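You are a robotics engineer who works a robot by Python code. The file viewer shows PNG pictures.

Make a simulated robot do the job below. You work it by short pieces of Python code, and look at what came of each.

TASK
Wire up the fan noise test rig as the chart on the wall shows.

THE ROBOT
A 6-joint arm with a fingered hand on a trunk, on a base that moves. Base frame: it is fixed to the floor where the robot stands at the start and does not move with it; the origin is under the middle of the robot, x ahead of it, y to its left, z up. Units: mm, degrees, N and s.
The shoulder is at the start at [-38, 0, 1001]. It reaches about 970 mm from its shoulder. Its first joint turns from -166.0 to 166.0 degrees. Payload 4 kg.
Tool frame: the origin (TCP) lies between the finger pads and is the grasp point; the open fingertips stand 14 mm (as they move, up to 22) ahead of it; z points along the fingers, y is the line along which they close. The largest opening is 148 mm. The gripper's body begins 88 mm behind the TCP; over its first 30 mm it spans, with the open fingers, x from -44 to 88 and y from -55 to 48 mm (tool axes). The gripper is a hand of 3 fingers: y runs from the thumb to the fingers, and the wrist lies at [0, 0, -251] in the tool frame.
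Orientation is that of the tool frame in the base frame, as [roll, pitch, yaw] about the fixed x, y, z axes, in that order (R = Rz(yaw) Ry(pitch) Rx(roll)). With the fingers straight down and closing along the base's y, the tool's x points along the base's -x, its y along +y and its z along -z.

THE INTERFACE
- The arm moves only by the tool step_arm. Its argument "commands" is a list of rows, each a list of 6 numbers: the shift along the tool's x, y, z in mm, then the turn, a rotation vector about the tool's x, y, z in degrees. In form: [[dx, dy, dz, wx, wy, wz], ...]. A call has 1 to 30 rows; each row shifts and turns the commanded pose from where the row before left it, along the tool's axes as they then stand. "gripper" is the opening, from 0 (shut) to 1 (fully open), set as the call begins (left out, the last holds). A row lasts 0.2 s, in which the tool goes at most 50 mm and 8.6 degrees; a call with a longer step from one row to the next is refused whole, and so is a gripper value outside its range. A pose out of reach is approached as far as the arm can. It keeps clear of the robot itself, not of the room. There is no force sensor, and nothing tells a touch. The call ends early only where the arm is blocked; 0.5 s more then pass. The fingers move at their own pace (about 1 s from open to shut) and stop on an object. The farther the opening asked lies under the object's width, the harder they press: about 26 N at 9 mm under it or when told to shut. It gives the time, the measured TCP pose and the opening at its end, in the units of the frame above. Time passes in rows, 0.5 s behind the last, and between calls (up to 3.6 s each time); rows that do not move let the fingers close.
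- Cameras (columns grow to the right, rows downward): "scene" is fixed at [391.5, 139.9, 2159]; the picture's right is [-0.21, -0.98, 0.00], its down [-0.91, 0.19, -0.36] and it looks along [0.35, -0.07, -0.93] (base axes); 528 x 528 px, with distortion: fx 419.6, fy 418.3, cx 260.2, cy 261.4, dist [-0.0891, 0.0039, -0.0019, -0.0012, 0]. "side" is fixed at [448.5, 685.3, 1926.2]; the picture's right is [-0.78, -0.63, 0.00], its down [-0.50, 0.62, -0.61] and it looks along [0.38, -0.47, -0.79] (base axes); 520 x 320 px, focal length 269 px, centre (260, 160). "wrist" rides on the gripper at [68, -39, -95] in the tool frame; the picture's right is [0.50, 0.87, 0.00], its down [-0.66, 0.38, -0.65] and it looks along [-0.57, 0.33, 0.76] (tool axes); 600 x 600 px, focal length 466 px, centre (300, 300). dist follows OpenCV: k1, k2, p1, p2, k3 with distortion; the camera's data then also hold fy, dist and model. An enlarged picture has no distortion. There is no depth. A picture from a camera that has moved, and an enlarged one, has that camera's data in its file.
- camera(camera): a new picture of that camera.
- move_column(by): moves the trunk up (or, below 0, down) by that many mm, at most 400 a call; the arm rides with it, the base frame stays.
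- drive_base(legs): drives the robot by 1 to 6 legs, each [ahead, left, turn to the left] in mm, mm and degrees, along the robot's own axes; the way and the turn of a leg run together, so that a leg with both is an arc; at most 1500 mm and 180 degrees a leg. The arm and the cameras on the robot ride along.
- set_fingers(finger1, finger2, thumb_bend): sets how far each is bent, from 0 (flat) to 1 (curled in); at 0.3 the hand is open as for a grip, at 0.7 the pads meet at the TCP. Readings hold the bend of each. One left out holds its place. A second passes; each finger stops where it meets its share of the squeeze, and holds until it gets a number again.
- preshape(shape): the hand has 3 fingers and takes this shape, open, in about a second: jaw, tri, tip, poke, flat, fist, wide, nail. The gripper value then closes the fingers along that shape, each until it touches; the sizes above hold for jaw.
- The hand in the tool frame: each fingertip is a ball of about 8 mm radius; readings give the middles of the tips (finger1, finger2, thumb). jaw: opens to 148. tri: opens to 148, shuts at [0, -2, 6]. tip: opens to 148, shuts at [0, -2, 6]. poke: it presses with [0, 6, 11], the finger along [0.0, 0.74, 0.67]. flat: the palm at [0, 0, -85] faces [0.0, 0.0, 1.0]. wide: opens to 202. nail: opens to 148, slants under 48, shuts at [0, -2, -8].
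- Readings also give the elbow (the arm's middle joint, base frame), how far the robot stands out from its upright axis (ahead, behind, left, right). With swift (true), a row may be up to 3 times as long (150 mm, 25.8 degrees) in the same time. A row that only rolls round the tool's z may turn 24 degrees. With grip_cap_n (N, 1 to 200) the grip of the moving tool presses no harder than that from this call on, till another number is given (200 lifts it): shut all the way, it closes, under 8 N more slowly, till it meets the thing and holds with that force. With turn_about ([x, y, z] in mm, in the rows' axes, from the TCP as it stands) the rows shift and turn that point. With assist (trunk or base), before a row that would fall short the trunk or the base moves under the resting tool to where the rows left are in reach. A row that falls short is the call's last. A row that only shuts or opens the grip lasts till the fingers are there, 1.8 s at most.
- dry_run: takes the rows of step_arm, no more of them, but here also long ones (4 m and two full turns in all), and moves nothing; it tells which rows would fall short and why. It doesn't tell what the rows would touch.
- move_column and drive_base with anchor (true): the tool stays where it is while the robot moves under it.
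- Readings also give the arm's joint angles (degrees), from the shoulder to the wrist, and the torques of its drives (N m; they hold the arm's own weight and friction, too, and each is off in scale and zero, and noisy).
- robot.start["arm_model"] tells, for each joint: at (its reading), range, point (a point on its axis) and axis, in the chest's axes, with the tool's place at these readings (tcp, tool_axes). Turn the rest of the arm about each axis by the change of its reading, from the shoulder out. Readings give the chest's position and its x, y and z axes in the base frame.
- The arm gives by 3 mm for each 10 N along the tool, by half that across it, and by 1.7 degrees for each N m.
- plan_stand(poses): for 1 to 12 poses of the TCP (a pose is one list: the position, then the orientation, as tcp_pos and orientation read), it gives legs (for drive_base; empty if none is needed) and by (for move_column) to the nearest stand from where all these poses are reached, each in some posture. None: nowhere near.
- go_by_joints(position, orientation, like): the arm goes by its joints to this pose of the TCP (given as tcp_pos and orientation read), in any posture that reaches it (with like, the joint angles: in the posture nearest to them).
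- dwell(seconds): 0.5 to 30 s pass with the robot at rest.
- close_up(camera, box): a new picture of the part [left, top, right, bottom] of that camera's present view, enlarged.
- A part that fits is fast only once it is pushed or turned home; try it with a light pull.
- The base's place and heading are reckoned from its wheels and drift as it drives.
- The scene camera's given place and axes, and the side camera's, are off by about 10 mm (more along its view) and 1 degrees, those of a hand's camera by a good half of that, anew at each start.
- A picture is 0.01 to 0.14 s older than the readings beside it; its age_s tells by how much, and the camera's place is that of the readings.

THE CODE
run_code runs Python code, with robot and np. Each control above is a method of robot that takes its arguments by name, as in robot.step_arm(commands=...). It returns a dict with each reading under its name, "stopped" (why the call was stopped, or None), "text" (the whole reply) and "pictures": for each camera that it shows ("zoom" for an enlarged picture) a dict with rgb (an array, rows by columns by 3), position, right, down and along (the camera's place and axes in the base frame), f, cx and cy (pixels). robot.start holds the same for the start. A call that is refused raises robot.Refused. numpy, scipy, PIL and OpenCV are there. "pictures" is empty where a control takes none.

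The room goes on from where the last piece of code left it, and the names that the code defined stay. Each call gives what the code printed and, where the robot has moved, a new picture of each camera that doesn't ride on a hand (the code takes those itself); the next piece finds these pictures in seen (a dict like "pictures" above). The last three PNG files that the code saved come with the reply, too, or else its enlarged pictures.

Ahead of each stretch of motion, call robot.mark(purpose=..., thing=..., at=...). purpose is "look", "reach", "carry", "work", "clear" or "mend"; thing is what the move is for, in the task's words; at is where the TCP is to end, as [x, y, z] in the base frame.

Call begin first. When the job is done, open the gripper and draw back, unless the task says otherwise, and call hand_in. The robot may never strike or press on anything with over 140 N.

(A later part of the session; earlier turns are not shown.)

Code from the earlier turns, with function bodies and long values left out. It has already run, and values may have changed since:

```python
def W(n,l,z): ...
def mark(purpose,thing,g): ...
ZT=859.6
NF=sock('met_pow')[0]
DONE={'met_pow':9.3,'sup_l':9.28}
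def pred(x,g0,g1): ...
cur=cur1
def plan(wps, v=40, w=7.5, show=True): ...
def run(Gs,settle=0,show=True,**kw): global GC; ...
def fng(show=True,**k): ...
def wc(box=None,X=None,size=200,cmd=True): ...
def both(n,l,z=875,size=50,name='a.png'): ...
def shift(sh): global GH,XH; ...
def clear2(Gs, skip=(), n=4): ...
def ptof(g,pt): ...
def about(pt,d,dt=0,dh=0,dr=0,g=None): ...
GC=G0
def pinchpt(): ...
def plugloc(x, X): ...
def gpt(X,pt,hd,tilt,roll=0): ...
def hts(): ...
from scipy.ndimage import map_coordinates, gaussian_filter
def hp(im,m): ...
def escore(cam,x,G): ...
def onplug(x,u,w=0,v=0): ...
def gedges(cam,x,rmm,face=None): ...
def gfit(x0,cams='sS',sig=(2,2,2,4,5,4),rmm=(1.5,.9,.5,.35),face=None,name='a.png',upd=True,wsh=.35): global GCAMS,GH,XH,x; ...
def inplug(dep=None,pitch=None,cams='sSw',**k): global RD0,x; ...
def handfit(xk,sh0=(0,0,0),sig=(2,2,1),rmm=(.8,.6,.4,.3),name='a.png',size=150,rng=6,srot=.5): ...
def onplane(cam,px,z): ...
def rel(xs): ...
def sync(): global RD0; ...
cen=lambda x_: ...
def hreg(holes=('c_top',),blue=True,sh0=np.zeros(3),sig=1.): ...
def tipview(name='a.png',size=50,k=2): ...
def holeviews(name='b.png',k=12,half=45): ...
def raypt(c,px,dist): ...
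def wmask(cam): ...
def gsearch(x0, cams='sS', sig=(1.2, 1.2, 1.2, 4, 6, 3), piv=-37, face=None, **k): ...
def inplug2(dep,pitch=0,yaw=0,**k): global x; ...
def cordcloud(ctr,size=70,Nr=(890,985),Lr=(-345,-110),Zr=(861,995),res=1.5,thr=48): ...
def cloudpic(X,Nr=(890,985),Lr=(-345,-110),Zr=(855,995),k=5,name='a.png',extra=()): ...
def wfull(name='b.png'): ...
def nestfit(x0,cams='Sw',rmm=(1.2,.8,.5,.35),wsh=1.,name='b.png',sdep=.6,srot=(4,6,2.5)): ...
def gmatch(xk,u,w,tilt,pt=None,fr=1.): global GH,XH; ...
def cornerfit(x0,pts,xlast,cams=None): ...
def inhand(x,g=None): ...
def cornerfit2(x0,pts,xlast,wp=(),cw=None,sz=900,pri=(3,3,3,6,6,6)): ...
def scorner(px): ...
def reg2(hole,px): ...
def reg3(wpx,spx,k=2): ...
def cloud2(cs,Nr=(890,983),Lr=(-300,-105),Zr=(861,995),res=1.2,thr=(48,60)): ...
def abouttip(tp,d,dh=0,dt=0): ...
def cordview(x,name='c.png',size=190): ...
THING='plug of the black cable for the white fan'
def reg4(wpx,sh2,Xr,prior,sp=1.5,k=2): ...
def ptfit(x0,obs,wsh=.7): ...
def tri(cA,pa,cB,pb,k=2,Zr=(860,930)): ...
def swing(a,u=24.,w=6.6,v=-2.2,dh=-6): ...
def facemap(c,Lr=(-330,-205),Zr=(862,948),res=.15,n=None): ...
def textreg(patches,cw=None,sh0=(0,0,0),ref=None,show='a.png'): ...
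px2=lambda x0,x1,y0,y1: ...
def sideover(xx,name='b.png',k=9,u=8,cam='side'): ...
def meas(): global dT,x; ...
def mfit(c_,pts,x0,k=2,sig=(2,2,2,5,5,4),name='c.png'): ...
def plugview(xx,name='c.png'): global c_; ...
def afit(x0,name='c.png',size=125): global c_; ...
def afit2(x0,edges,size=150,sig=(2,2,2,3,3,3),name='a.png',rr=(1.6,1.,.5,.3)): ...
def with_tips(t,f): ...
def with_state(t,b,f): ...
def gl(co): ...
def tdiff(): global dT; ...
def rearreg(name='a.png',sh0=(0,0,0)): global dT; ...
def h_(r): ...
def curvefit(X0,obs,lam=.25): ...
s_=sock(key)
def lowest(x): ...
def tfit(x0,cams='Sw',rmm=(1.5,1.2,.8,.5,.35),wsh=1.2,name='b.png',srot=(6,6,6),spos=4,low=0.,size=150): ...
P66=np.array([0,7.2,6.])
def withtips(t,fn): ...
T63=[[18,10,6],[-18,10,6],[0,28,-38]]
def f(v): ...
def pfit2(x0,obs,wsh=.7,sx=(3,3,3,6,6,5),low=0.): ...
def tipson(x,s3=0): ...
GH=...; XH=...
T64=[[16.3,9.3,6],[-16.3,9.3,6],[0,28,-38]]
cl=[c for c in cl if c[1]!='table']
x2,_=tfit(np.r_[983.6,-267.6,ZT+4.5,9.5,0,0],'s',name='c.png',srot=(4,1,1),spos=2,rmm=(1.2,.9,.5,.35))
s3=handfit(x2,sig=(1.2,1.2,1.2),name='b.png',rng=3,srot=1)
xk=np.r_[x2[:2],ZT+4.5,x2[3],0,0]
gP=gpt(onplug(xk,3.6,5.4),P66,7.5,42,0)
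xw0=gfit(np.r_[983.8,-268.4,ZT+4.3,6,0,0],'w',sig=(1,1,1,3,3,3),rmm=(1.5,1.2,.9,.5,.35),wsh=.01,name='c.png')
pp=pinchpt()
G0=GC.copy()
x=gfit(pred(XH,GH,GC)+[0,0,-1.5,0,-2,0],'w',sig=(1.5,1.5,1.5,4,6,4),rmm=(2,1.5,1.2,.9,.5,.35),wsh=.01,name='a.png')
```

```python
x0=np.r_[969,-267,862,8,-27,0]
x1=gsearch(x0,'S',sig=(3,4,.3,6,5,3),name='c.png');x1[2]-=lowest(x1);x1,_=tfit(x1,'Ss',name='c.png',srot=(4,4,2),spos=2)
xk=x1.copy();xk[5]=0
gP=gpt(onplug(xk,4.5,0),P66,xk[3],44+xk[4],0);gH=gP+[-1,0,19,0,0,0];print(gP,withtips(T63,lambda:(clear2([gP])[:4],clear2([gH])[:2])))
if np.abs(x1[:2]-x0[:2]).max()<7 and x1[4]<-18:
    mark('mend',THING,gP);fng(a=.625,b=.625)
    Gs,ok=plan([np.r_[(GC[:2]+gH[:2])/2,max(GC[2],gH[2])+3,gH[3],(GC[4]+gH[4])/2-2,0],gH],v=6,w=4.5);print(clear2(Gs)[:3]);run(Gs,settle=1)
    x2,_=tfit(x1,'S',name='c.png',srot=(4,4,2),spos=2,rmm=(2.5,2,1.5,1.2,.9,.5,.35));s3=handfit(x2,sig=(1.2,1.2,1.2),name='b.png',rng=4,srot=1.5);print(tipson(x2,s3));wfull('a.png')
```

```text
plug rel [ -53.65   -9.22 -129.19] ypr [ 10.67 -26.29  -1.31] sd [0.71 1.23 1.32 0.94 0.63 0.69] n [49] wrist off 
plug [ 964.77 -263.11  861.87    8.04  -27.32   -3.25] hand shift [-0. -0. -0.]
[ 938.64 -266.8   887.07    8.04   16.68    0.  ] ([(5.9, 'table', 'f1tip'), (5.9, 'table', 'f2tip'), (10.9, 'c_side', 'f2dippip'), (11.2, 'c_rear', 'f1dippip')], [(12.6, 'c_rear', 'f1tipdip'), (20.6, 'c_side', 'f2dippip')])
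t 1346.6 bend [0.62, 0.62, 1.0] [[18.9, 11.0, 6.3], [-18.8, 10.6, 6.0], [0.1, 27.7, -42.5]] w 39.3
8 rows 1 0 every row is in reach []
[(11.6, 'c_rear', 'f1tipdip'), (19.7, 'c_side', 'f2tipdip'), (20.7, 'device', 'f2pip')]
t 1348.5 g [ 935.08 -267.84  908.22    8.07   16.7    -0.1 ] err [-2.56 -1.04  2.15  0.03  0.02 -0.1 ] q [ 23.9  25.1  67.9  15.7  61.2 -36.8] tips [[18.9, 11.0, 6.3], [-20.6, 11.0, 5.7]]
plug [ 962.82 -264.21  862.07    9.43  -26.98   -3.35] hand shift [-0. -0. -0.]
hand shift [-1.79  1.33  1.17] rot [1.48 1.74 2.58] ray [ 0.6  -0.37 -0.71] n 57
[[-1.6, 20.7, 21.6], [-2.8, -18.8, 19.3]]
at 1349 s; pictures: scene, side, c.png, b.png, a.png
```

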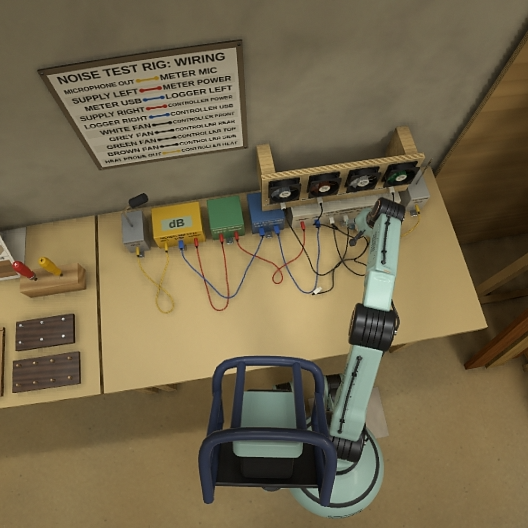

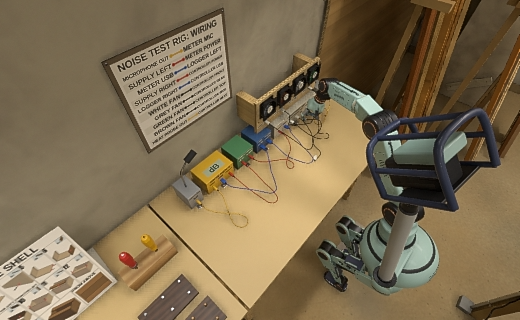

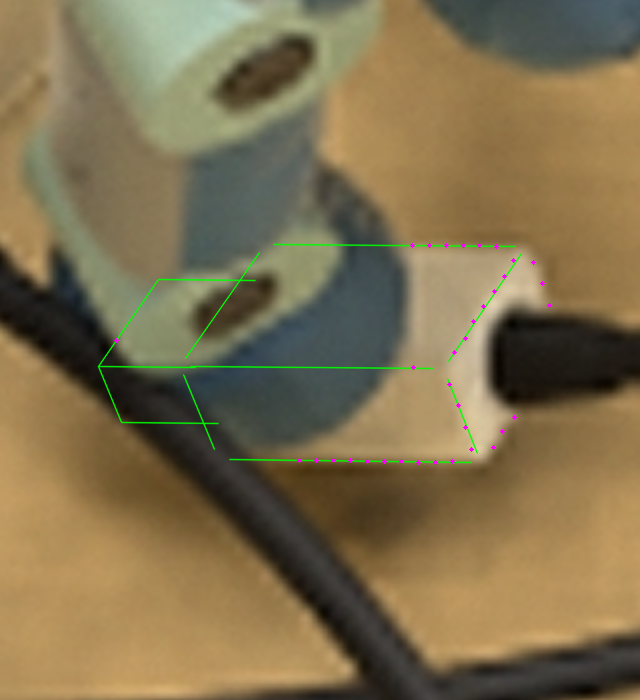

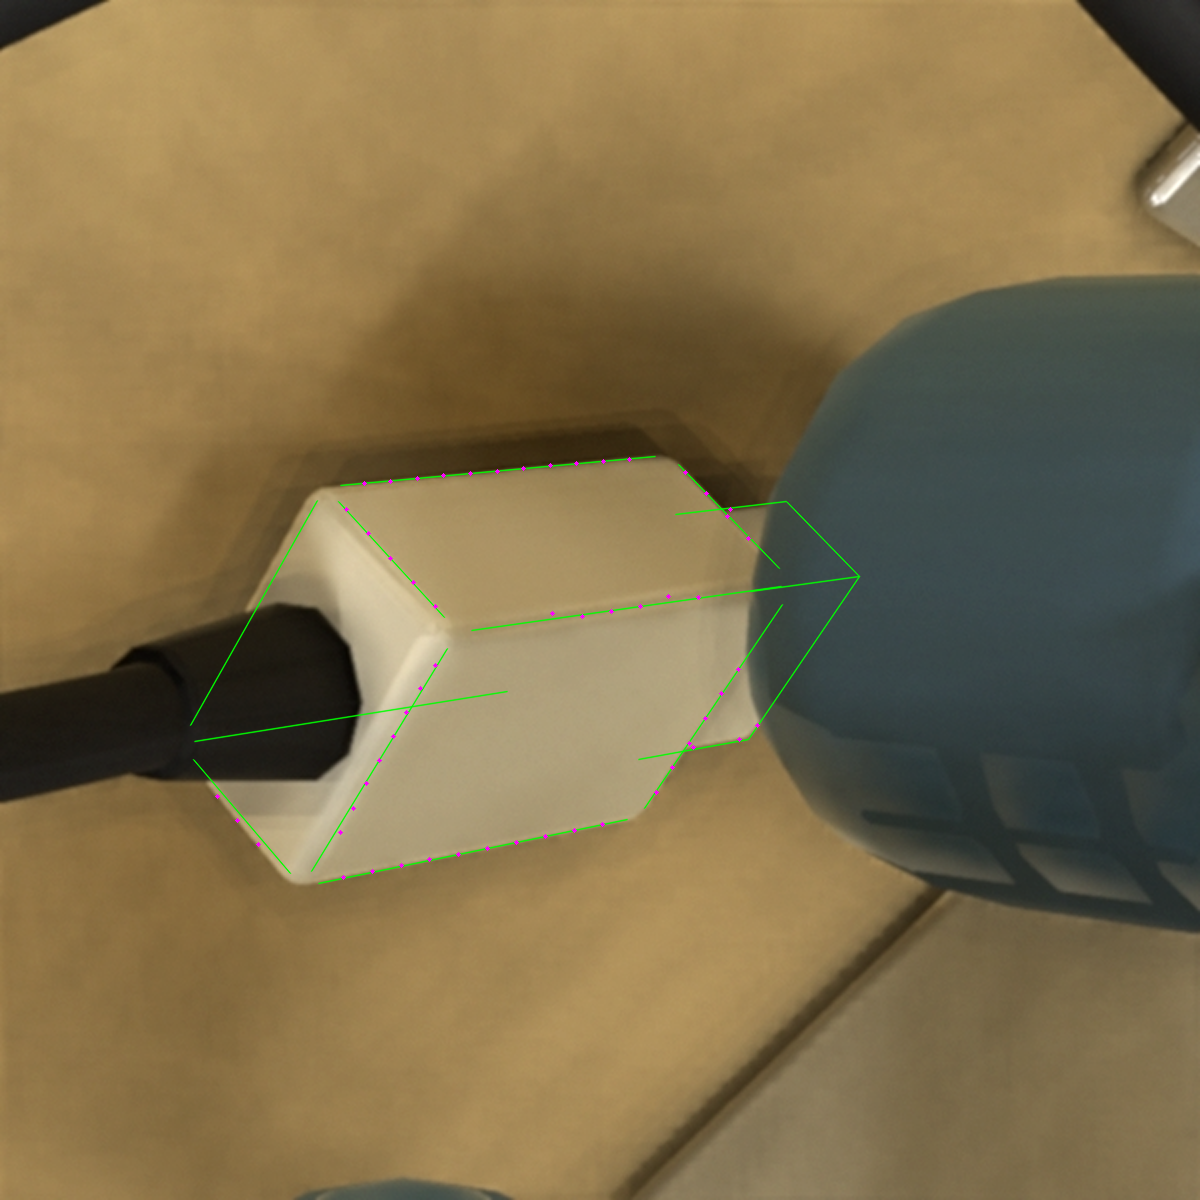

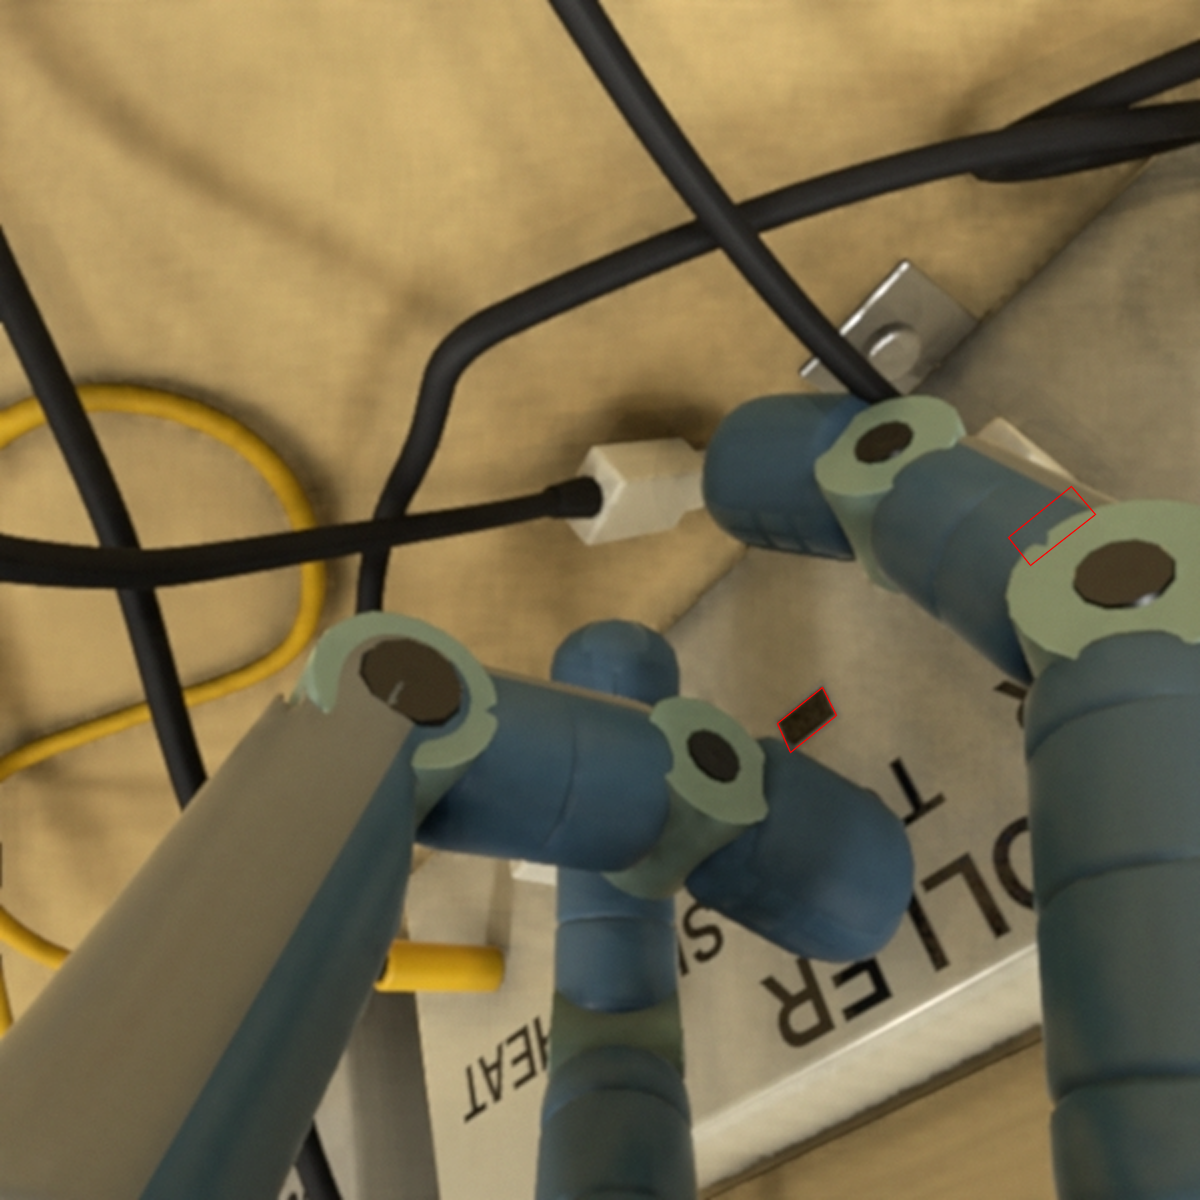

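```python
u_=np.array([.6,-.37,-.71]);shift(s3-u_*(u_@s3)*.8)
xk=np.r_[x2[:3],10.5,-20,0];xk[:2]+=7*np.array([np.cos(.18),np.sin(.18)]);xk[2]-=lowest(xk)
X=onplug(xk,5,0);X[2]=ZT+11.8
gP=gpt(X,P66,9.5,25,0);print(gP-GC,clear2([gP])[:4])
Gs,ok=plan([np.r_[gP[:2],gP[2]+11,gP[3],23,0],gP],v=5,w=3.5);print(clear2(Gs)[:4]);run(Gs,settle=1)
x1=gsearch(xk,'wS',sig=(3,3,.5,5,6,3),name='c.png');print(x1,lowest(x1),tipson(x1),hts());cordview(x1,'a.png');both(*onplug(xk,-5),30,'b.png')
```

```text
[  4.04  -1.99 -21.66   1.46   8.32   0.  ] [(4.4, 'table', 'f1tip'), (4.9, 'table', 'f2tip'), (7.1, 'c_side', 'f2dippip'), (10.2, 'c_rear', 'f1dip')]
7 rows 1 0 every row is in reach []
[(4.4, 'table', 'f1tip'), (4.9, 'table', 'f2tip'), (7.1, 'c_side', 'f2dippip'), (9.1, 'c_rear', 'f1tipdip')]
t 1350.6 g [ 937.75 -270.69  887.13    9.57   25.1     0.2 ] err [-3.29 -2.52  2.91  0.07  0.1   0.2 ] q [ 25.8  23.   77.6  26.2  49.1 -47.9] tips [[20.2, 12.5, 5.5], [-20.6, 11.0, 5.7]]
plug rel [ -53.42   -9.88 -127.13] ypr [ 11.44 -12.51   2.12] sd [0.47 0.84 0.95 0.83 0.6  0.76] n [9, 42] wrist off [ 2.45  0.74 -0.22]
[ 965.84 -262.65  863.83   11.44  -12.51    2.12] 1.323327350778527 [[13.6, 19.6, 6.2], [11.2, -21.2, 6.3]] [17.49 16.53 65.35]
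at 1351 s; pictures: scene, side, c.png, a.png, b.png
```

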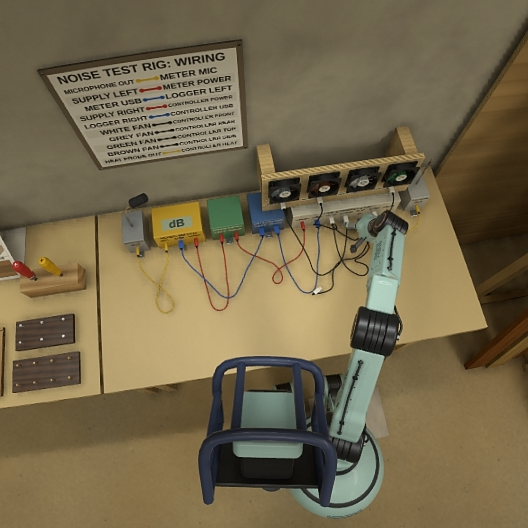

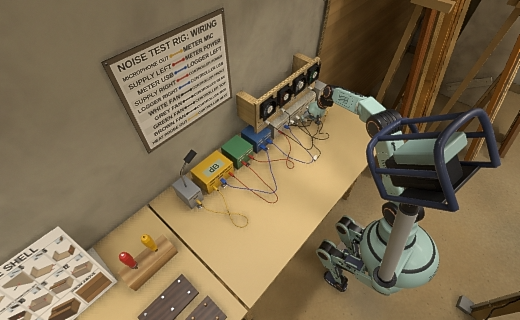

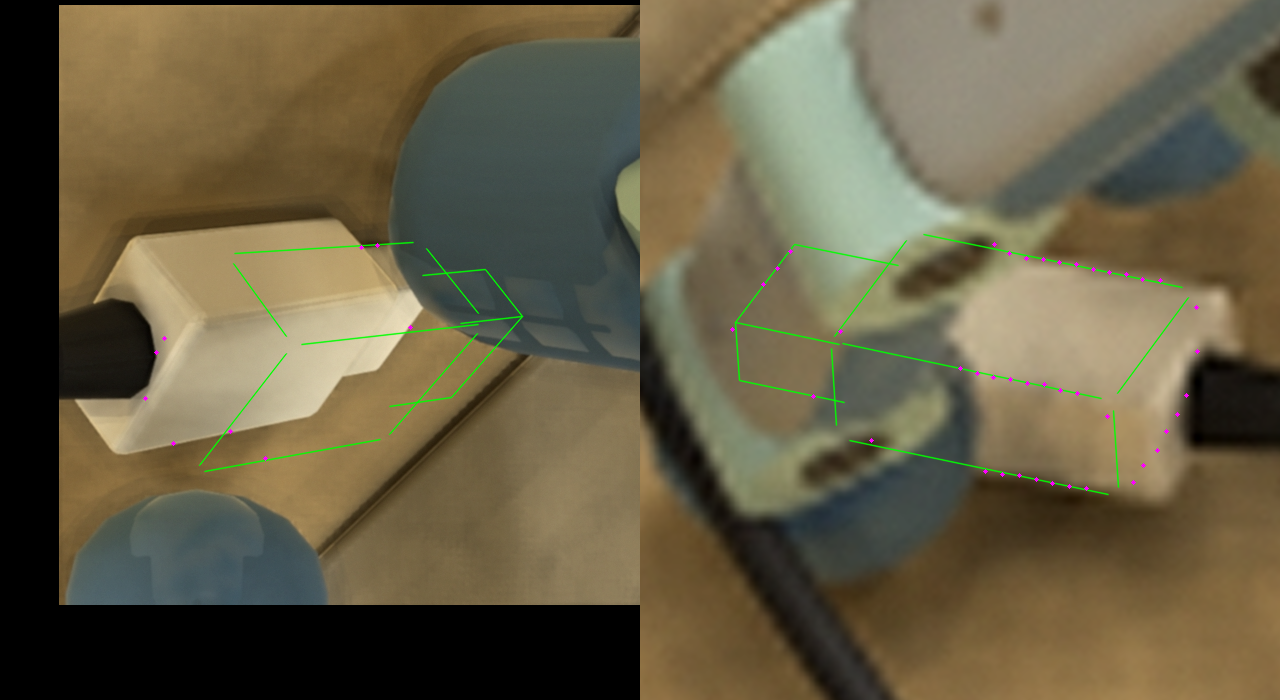

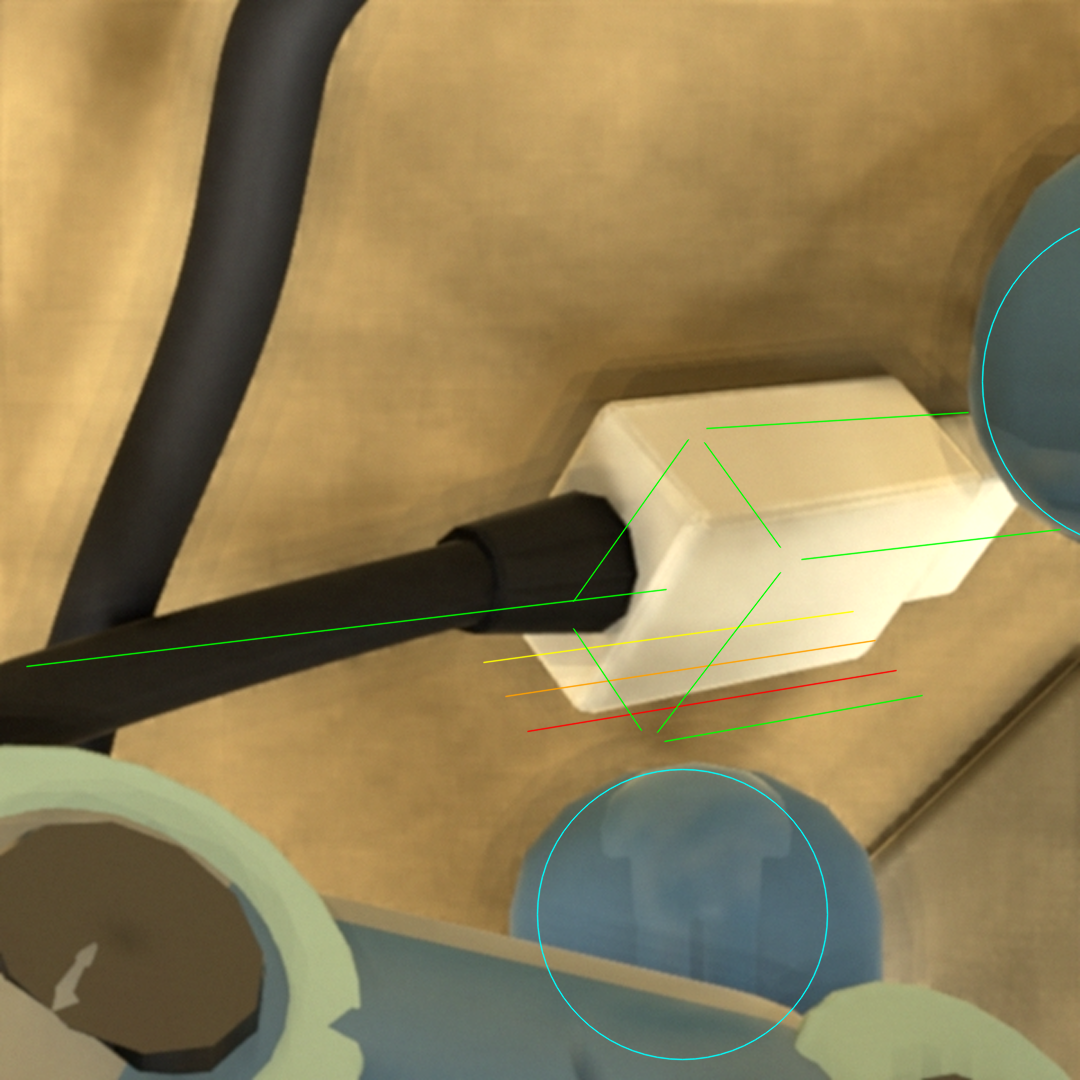

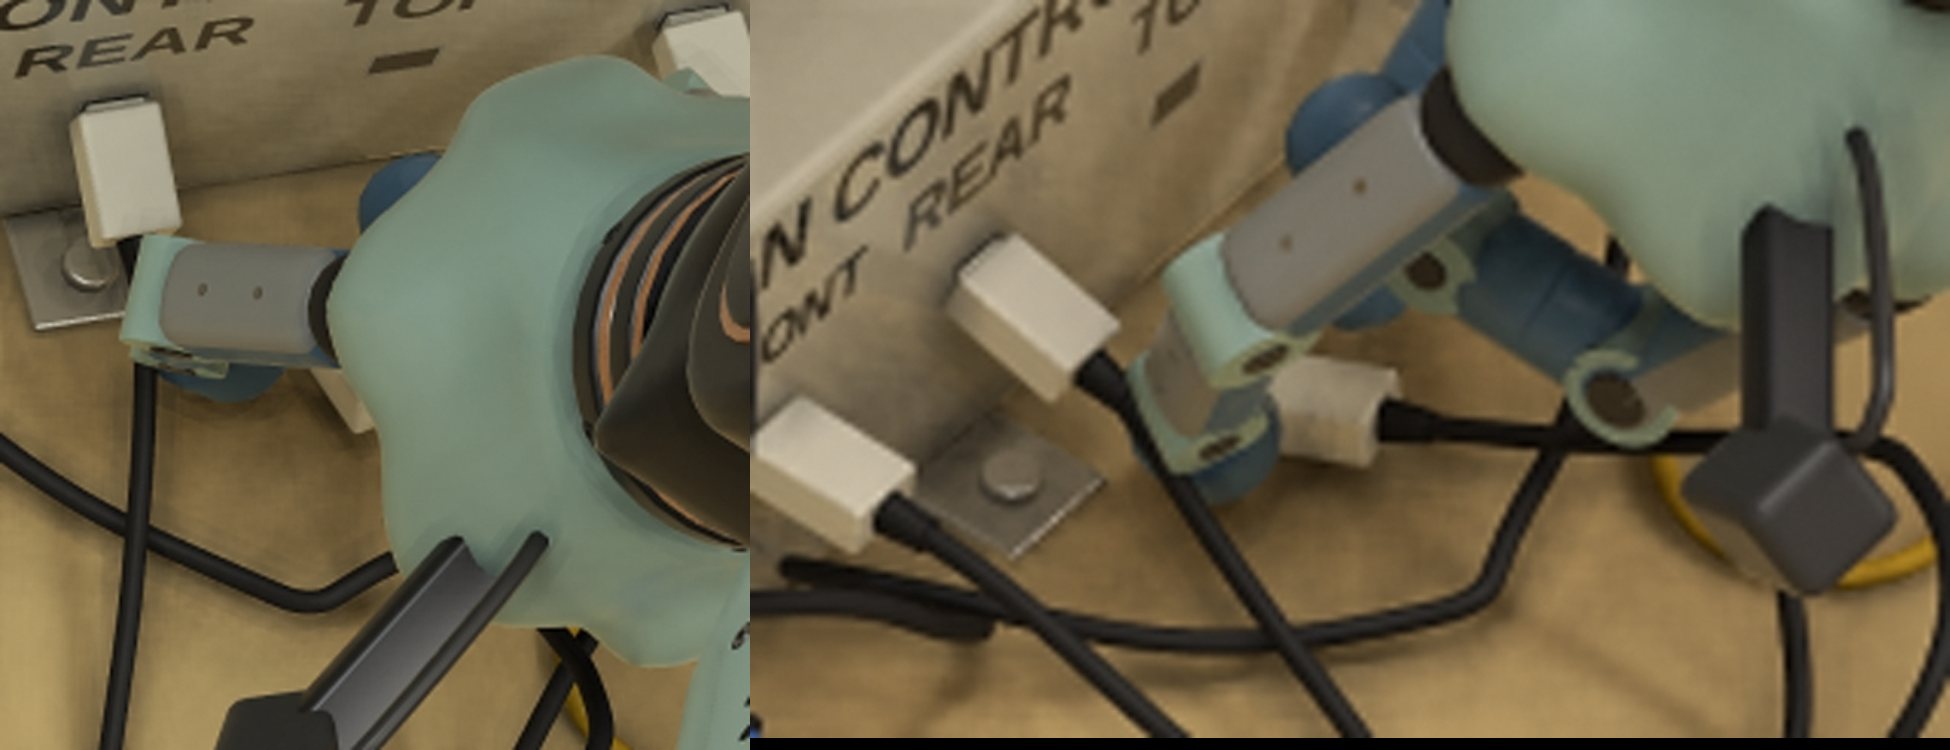

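```python
x0=np.r_[962.3,-263.6,862.3,10.5,-16,0]
x1,_=tfit(x0,'S',name='c.png',srot=(3,4,1),spos=1.5,rmm=(1.5,1.2,.9,.5,.35))
s3=handfit(x1,sh0=(0,-1.5,1.5),sig=(1.2,1.2,1.2),name='b.png',rng=4,srot=3);print(tipson(x1,s3),'at 66',plugloc(x1,ptof(GC,P66)+s3)+[30,0,0])
TP=[[12.9,6.3,7.5],[-12.9,6.3,7.5],[0,28,-38]];PP=np.array([0,6.3,7.5])
for u in (4,8,12):
    print('u',u,[(dp,tl,withtips(TP,lambda:clear2([gpt(s_+[dp-30+u,0,1],PP,0,tl,0)]))[0]) for dp,tl in ((3.5,42),(3.5,46),(3.5,50),(8,46),(8,50),(8,54))])
print(DONE)
```

```text
plug [ 962.44 -264.7   862.04   10.46  -17.16    0.49] hand shift [-0. -0. -0.]
hand shift [-1.35 -0.28  2.5 ] rot [ 2.03  2.83 -0.91] ray [ 0.72 -0.39 -0.58] n 68
[[13.8, 20.5, 10.0], [12.2, -20.2, 9.0]] at 66 [9.87 0.39 6.19]
u 4 [(3.5, 42, (2.9, 'fans', 'thtip')), (3.5, 46, (5.7, 'fans', 'thtip')), (3.5, 50, (8.6, 'fans', 'thtip')), (8, 46, (2.1, 'fans', 'thtip')), (8, 50, (4.8, 'fans', 'thtip')), (8, 54, (7.7, 'fans', 'thtip'))]
u 8 [(3.5, 42, (-0.1, 'fans', 'thtip')), (3.5, 46, (2.5, 'fans', 'thtip')), (3.5, 50, (5.2, 'fans', 'thtip')), (8, 46, (-0.3, 'fans', 'thtip')), (8, 50, (2.0, 'fans', 'thtip')), (8, 54, (4.7, 'fans', 'thtip'))]
u 12 [(3.5, 42, (-2.8, 'fans', 'f1pip')), (3.5, 46, (-0.1, 'fans', 'thtip')), (3.5, 50, (2.3, 'fans', 'thtip')), (8, 46, (-4.0, 'fans', 'f1pip')), (8, 50, (-0.6, 'fans', 'f1pip')), (8, 54, (0.7, 'panel', 'f1tip'))]
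{'met_pow': 9.3, 'sup_l': 9.28, 'log_r': 8.9, 'heat_out': 14, 'c_pow': np.float64(9.7), 'c_heat': np.float64(14.7), 'sup_r': np.float64(9.4), 'c_usb': np.float64(8.8), 'mic_out': np.float64(14.2), 'met_mic': np.float64(13.8), 'met_usb': np.float64(8.6), 'log_l': np.float64(8.8), 'c_side': 8.0, 'f_brown': 8.0, 'f_green': 'K4', 'c_rear': 'K3', 'f_grey': 'K3', 'c_front': 'K2'}
at 1351 s; pictures: c.png, b.png
```

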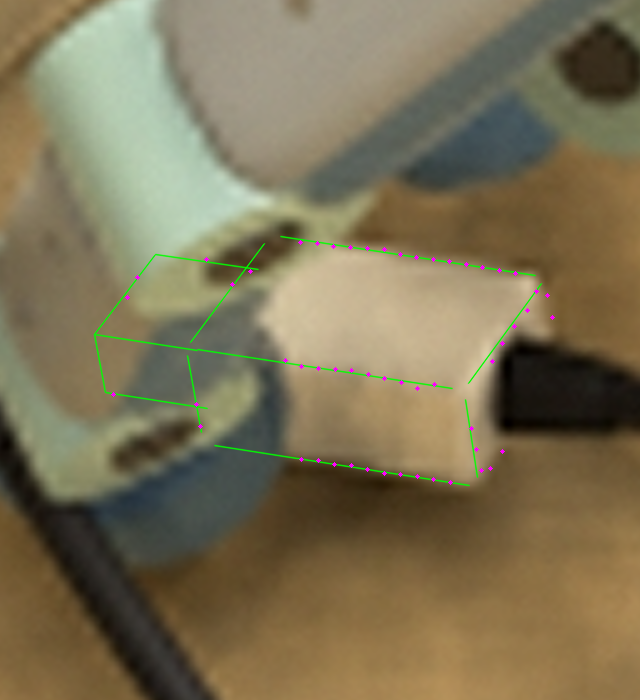

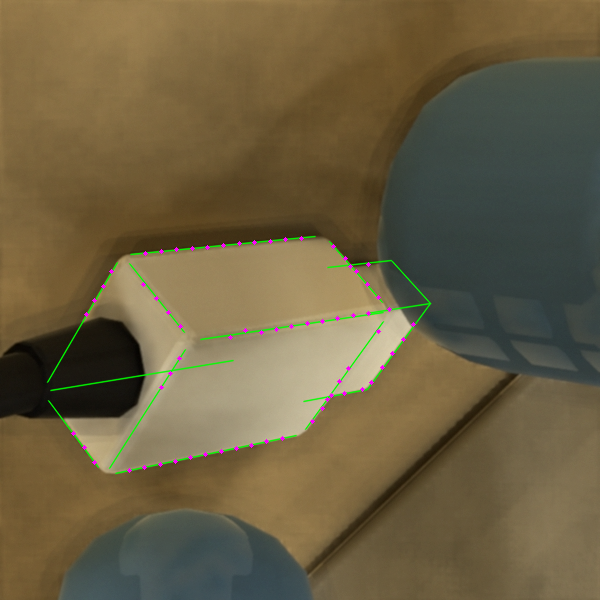

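```python
fng(a=.638,b=.638)
xk=np.r_[962.3,-264.9,862,11,-22,0];xk[2]-=lowest(xk)
X=onplug(xk,4.2,0,-1.5);X[2]=max(X[2]-.3,ZT+11.)
gP=gpt(X,P66,10.5,19,0);print(gP-GC,clear2([gP])[:4])
Gs,ok=plan([np.r_[(GC[:2]+gP[:2]*2)/3,gP[2]+6,10,20,0],gP],v=3.5,w=2.5);run(Gs,settle=1)
x1,_=tfit(xk,'S',name='c.png',srot=(4,5,1.5),spos=3,rmm=(3,2.2,1.5,1.2,.9,.5,.35))
s3=handfit(x1,sig=(1.2,1.2,1.2),name='b.png',rng=5,srot=3);print(tipson(x1,s3),'at 66',plugloc(x1,ptof(GC,P66)+s3)+[30,0,0],hts());both(*onplug(xk,-5,10),30,'a.png')
```

```text
t 1351.5 bend [0.62, 0.63, 1.0] [[19.0, 11.8, 5.8], [-19.3, 10.3, 6.2], [-0.2, 29.0, -39.7]] w 36.3
[-6.14 -3.54  0.4   1.   -6.    0.  ] [(3.6, 'table', 'f2tip'), (4.5, 'table', 'f1tip'), (7.8, 'c_side', 'f2dippip'), (15.8, 'c_rear', 'f1dip')]
7 rows 1 0 every row is in reach []
t 1353.2 g [ 931.95 -272.73  886.3    10.57   18.9     0.4 ] err [-2.95 -1.02  1.68  0.07 -0.1   0.4 ] q [ 25.2  25.4  71.7  19.7  56.9 -43.3] tips [[17.4, 10.7, 6.5], [-19.3, 10.3, 6.2]]
plug [ 959.9  -262.72  861.75   13.93  -29.92    0.03] hand shift [-0. -0. -0.]
hand shift [1.33 0.55 1.44] rot [ 1.02 -0.58 -0.19] ray [ 0.71 -0.35 -0.61] n 14
[[10.1, 14.4, 2.0], [7.7, -22.2, 0.8]] at 66 [ 6.55 -2.76 -0.83] [14.14 14.04 63.65]
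at 1353 s; pictures: scene, side, c.png, b.png, a.png
```

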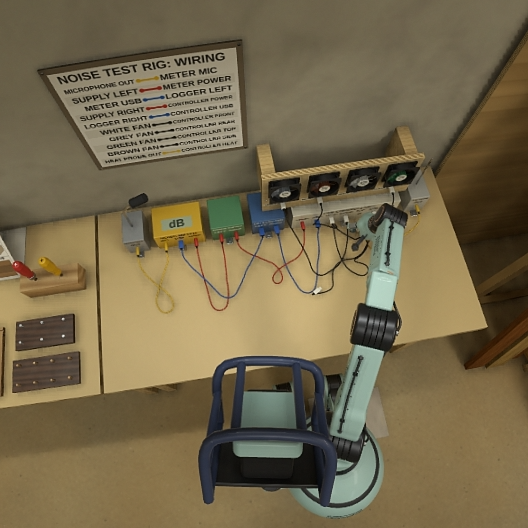

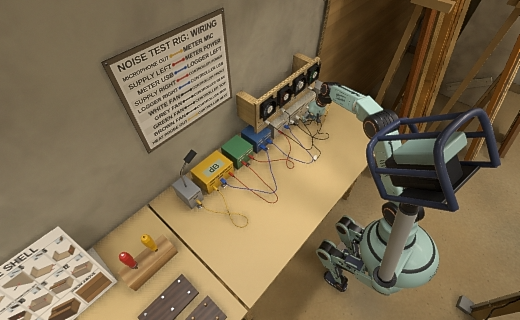

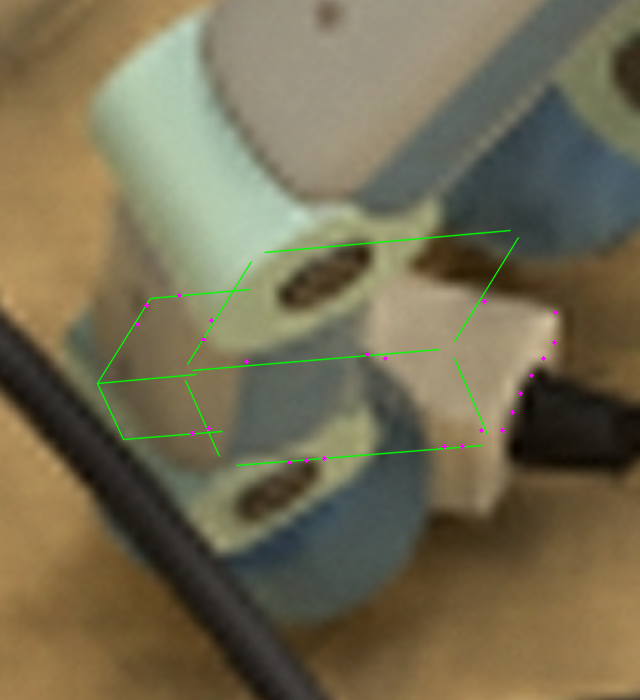

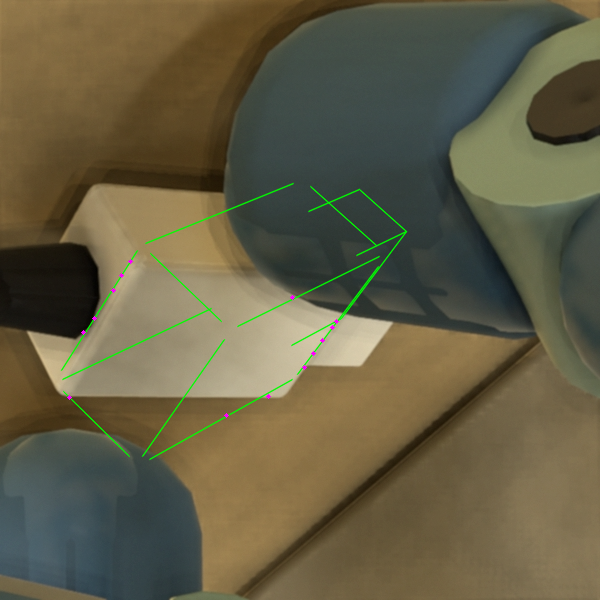

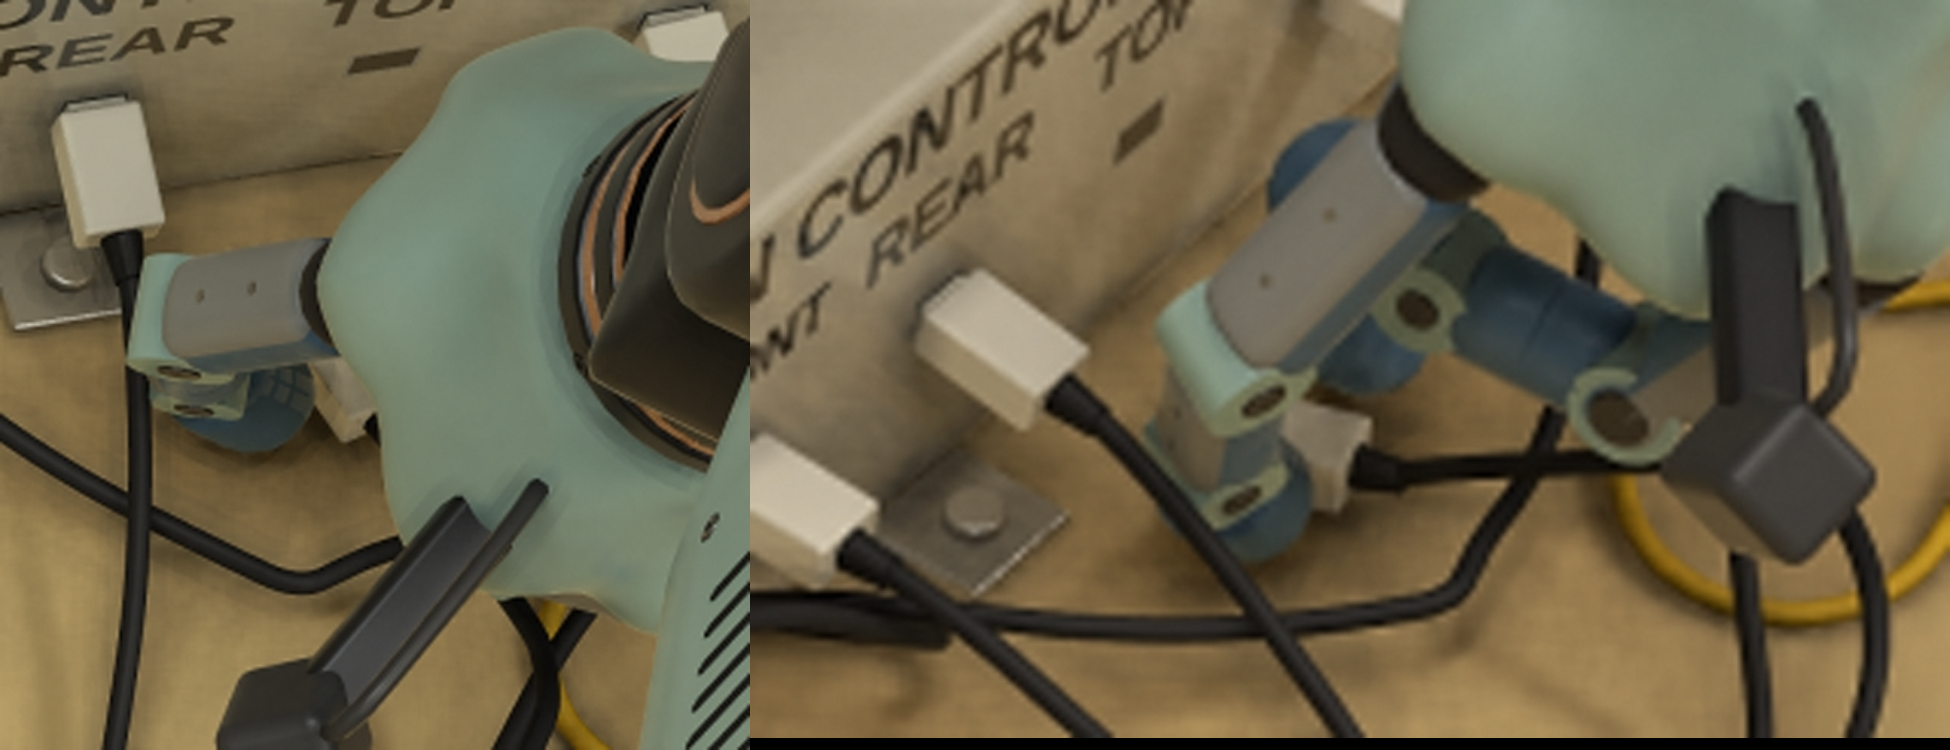

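```python
cW=wc(X=W(*onplug(x1,15)),size=150)
x3,s3=pfit2([959,-265,862.5,9,-11,0],[(cW,1,.25,[((0,7,-4.5),(91,183)),((0,7,4.5),(147,262)),((0,-7,4.5),(58,398)),((22,-7,4.5),(289,398)),((30,-4.8,2.5),(361,367))],[(((0,7,-4.5),(22,7,-4.5)),(220,192)),(((30,-4.8,2.5),(30,4.8,2.5)),(391,323))])],wsh=.5,sx=(4,4,4,8,8,3))
x4,s4=tfit(x3,'Sw',name='c.png',srot=(4,5,2),spos=2,wsh=1.);print(tipson(x4,s4),'at 66',plugloc(x4,ptof(GC,P66)+s4)+[30,0,0],hts(),onplug(x4,-9)[2]-ZT);wfull('a.png')
```

```text
[ 962.34 -264.7   863.01   15.21   -7.7    -0.61    0.04    0.     -0.38] [ 0.2 -2.7 -0.2  0.6  0.1  2.2 -0.9  1.5  0.2 -0.6 -2.3  0.6  0.8  0.1  0.1  0.8  0.4 -0.2  0.1  0.  -0.8 -0.3]
plug [ 962.87 -264.79  863.09   15.82   -6.69   -0.  ] hand shift [-0.22  0.28  0.98]
[[9.4, 17.9, 7.5], [5.5, -18.6, 7.2]] at 66 [4.43 0.9  6.24] [14.14 14.04 63.65] 8.028867848007053
at 1353 s; pictures: c.png, a.png
```

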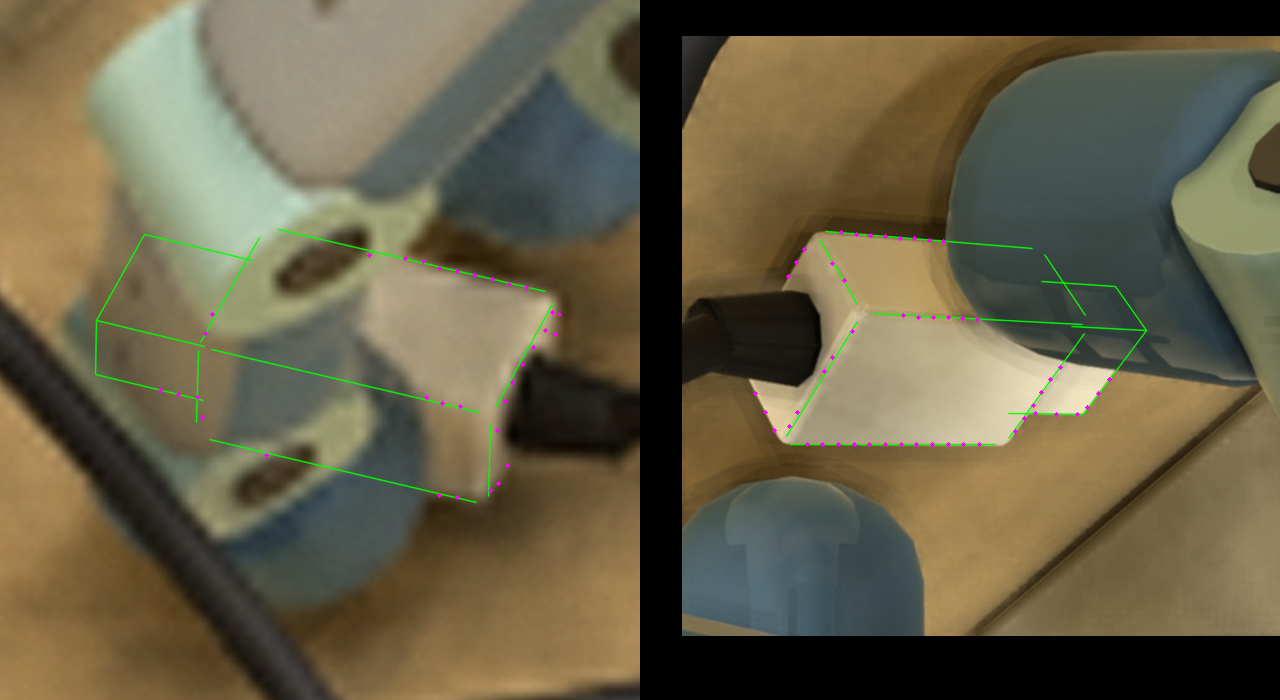

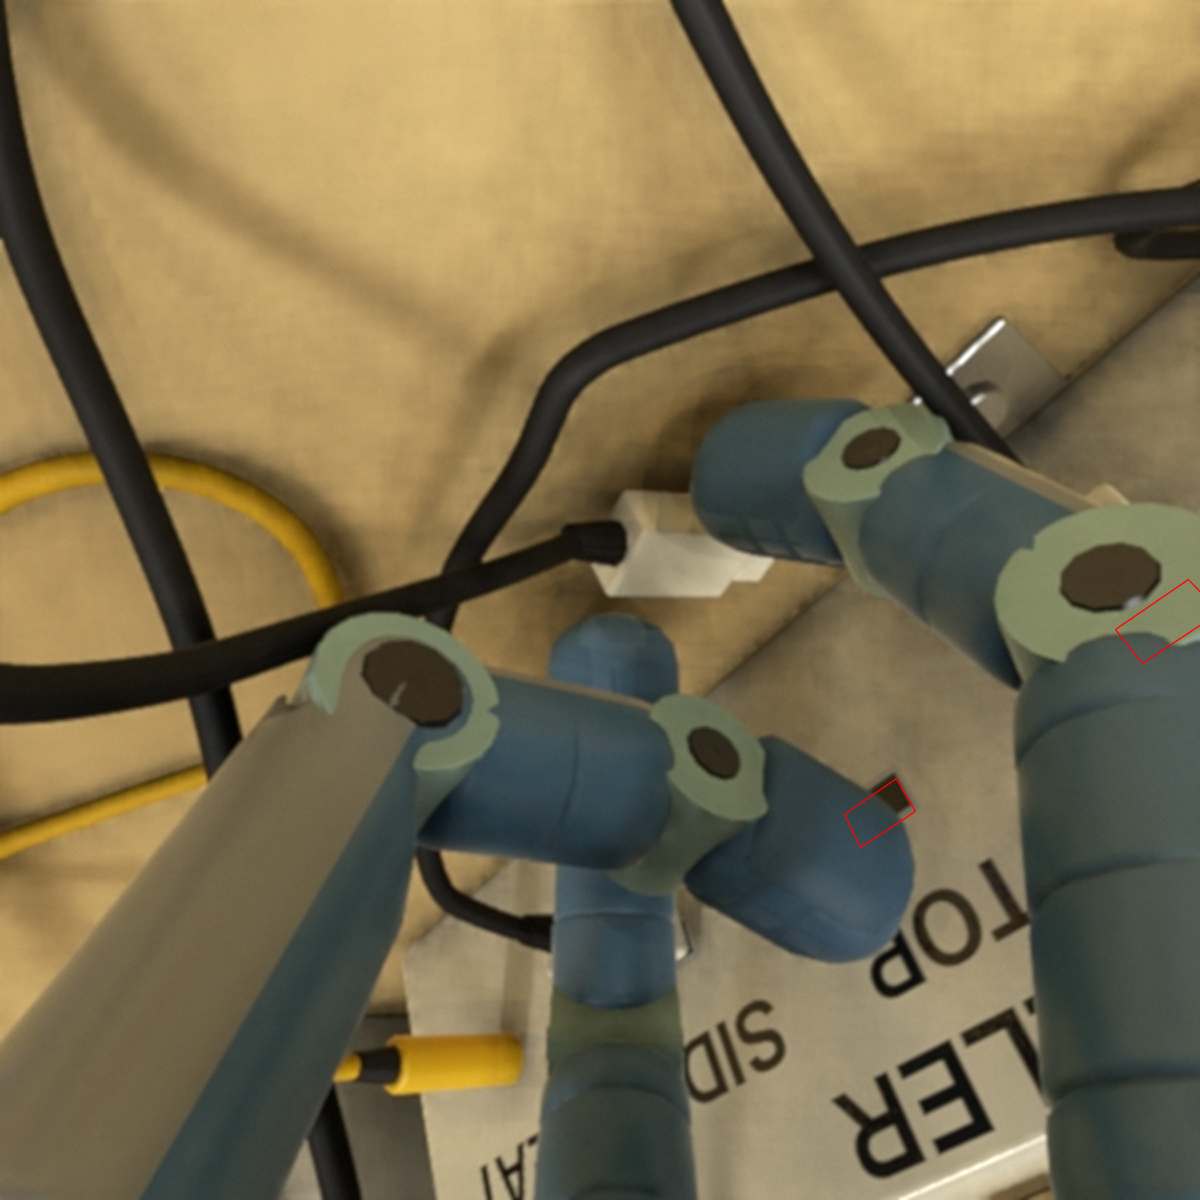

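```python
shift(s4*.7);G0=GC.copy()
g1=about(P66,np.array([-.6,-.5,-1.5]),dh=1);g2=about(P66,np.array([-2.9,-1.2,-1.5]),dt=-2,dh=2)
run(np.array([g1,(g1+g2)/2,g2]),settle=1)
def bestfit(x0,var,cams='w',**k):
    ctr=onplug(x0,15);c_=wc(X=W(*ctr),size=170);im=gaussian_filter(c_['rgb'].astype(float),(4,4,0));gy,gx=np.gradient(im,axis=(0,1));G=(gx*4,gy*4)
    rs=np.random.RandomState(0);best=np.array(x0,float);bs=escore(c_,best,G);var=np.array(var,float)
    for sc_,n_ in ((1,1500),(.4,500),(.15,300)):
        b0=best.copy()
        for i in range(n_):
            y=b0+rs.uniform(-1,1,6)*var*sc_;y[2]-=lowest(y);s1=escore(c_,y,G)
            if s1>bs: best,bs=y,s1
    return best
x0=x4.copy();x0[0]-=1;x0[4]=-14;x0[2]-=lowest(x0)
x1=bestfit(x0,(3.5,3,0,6,10,2));x4,s4=tfit(x1,'Sw',name='c.png',srot=(3,3,2),spos=1.5,wsh=1.);pl=plugloc(x4,ptof(GC,P66)+s4)+[30,0,0];print(tipson(x4,s4),'at 66',pl,hts())
if pl[2]<2.6 and 2.3<pl[0]<7.5:
    shift(s4*.7);fng(a=.675,b=.675)
    x=gfit(x4,'w',sig=(1.5,1.5,1.5,4,4,3),rmm=(2,1.5,1.2,.9,.5,.35),wsh=.01,name='a.png');print(x,tipson(x),hts(),cur['joint torques'])
```

```text
t 1354.3 g [ 929.73 -273.62  883.73   12.37   16.8     0.2 ] err [-2.61 -0.86 -0.22 -0.13 -0.2   0.2 ] q [ 25.   26.2  69.8  18.   59.4 -43.7] tips [[17.4, 10.7, 6.5], [-19.3, 10.3, 6.2]]
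plug [ 962.3  -264.52  862.01   13.82  -15.31   -0.44] hand shift [0.27 0.8  0.28]
[[5.4, 17.1, 3.0], [4.1, -19.6, 2.6]] at 66 [ 1.84 -0.24  1.34] [11.23 11.27 60.69]
at 1354 s; pictures: scene, side, c.png
```

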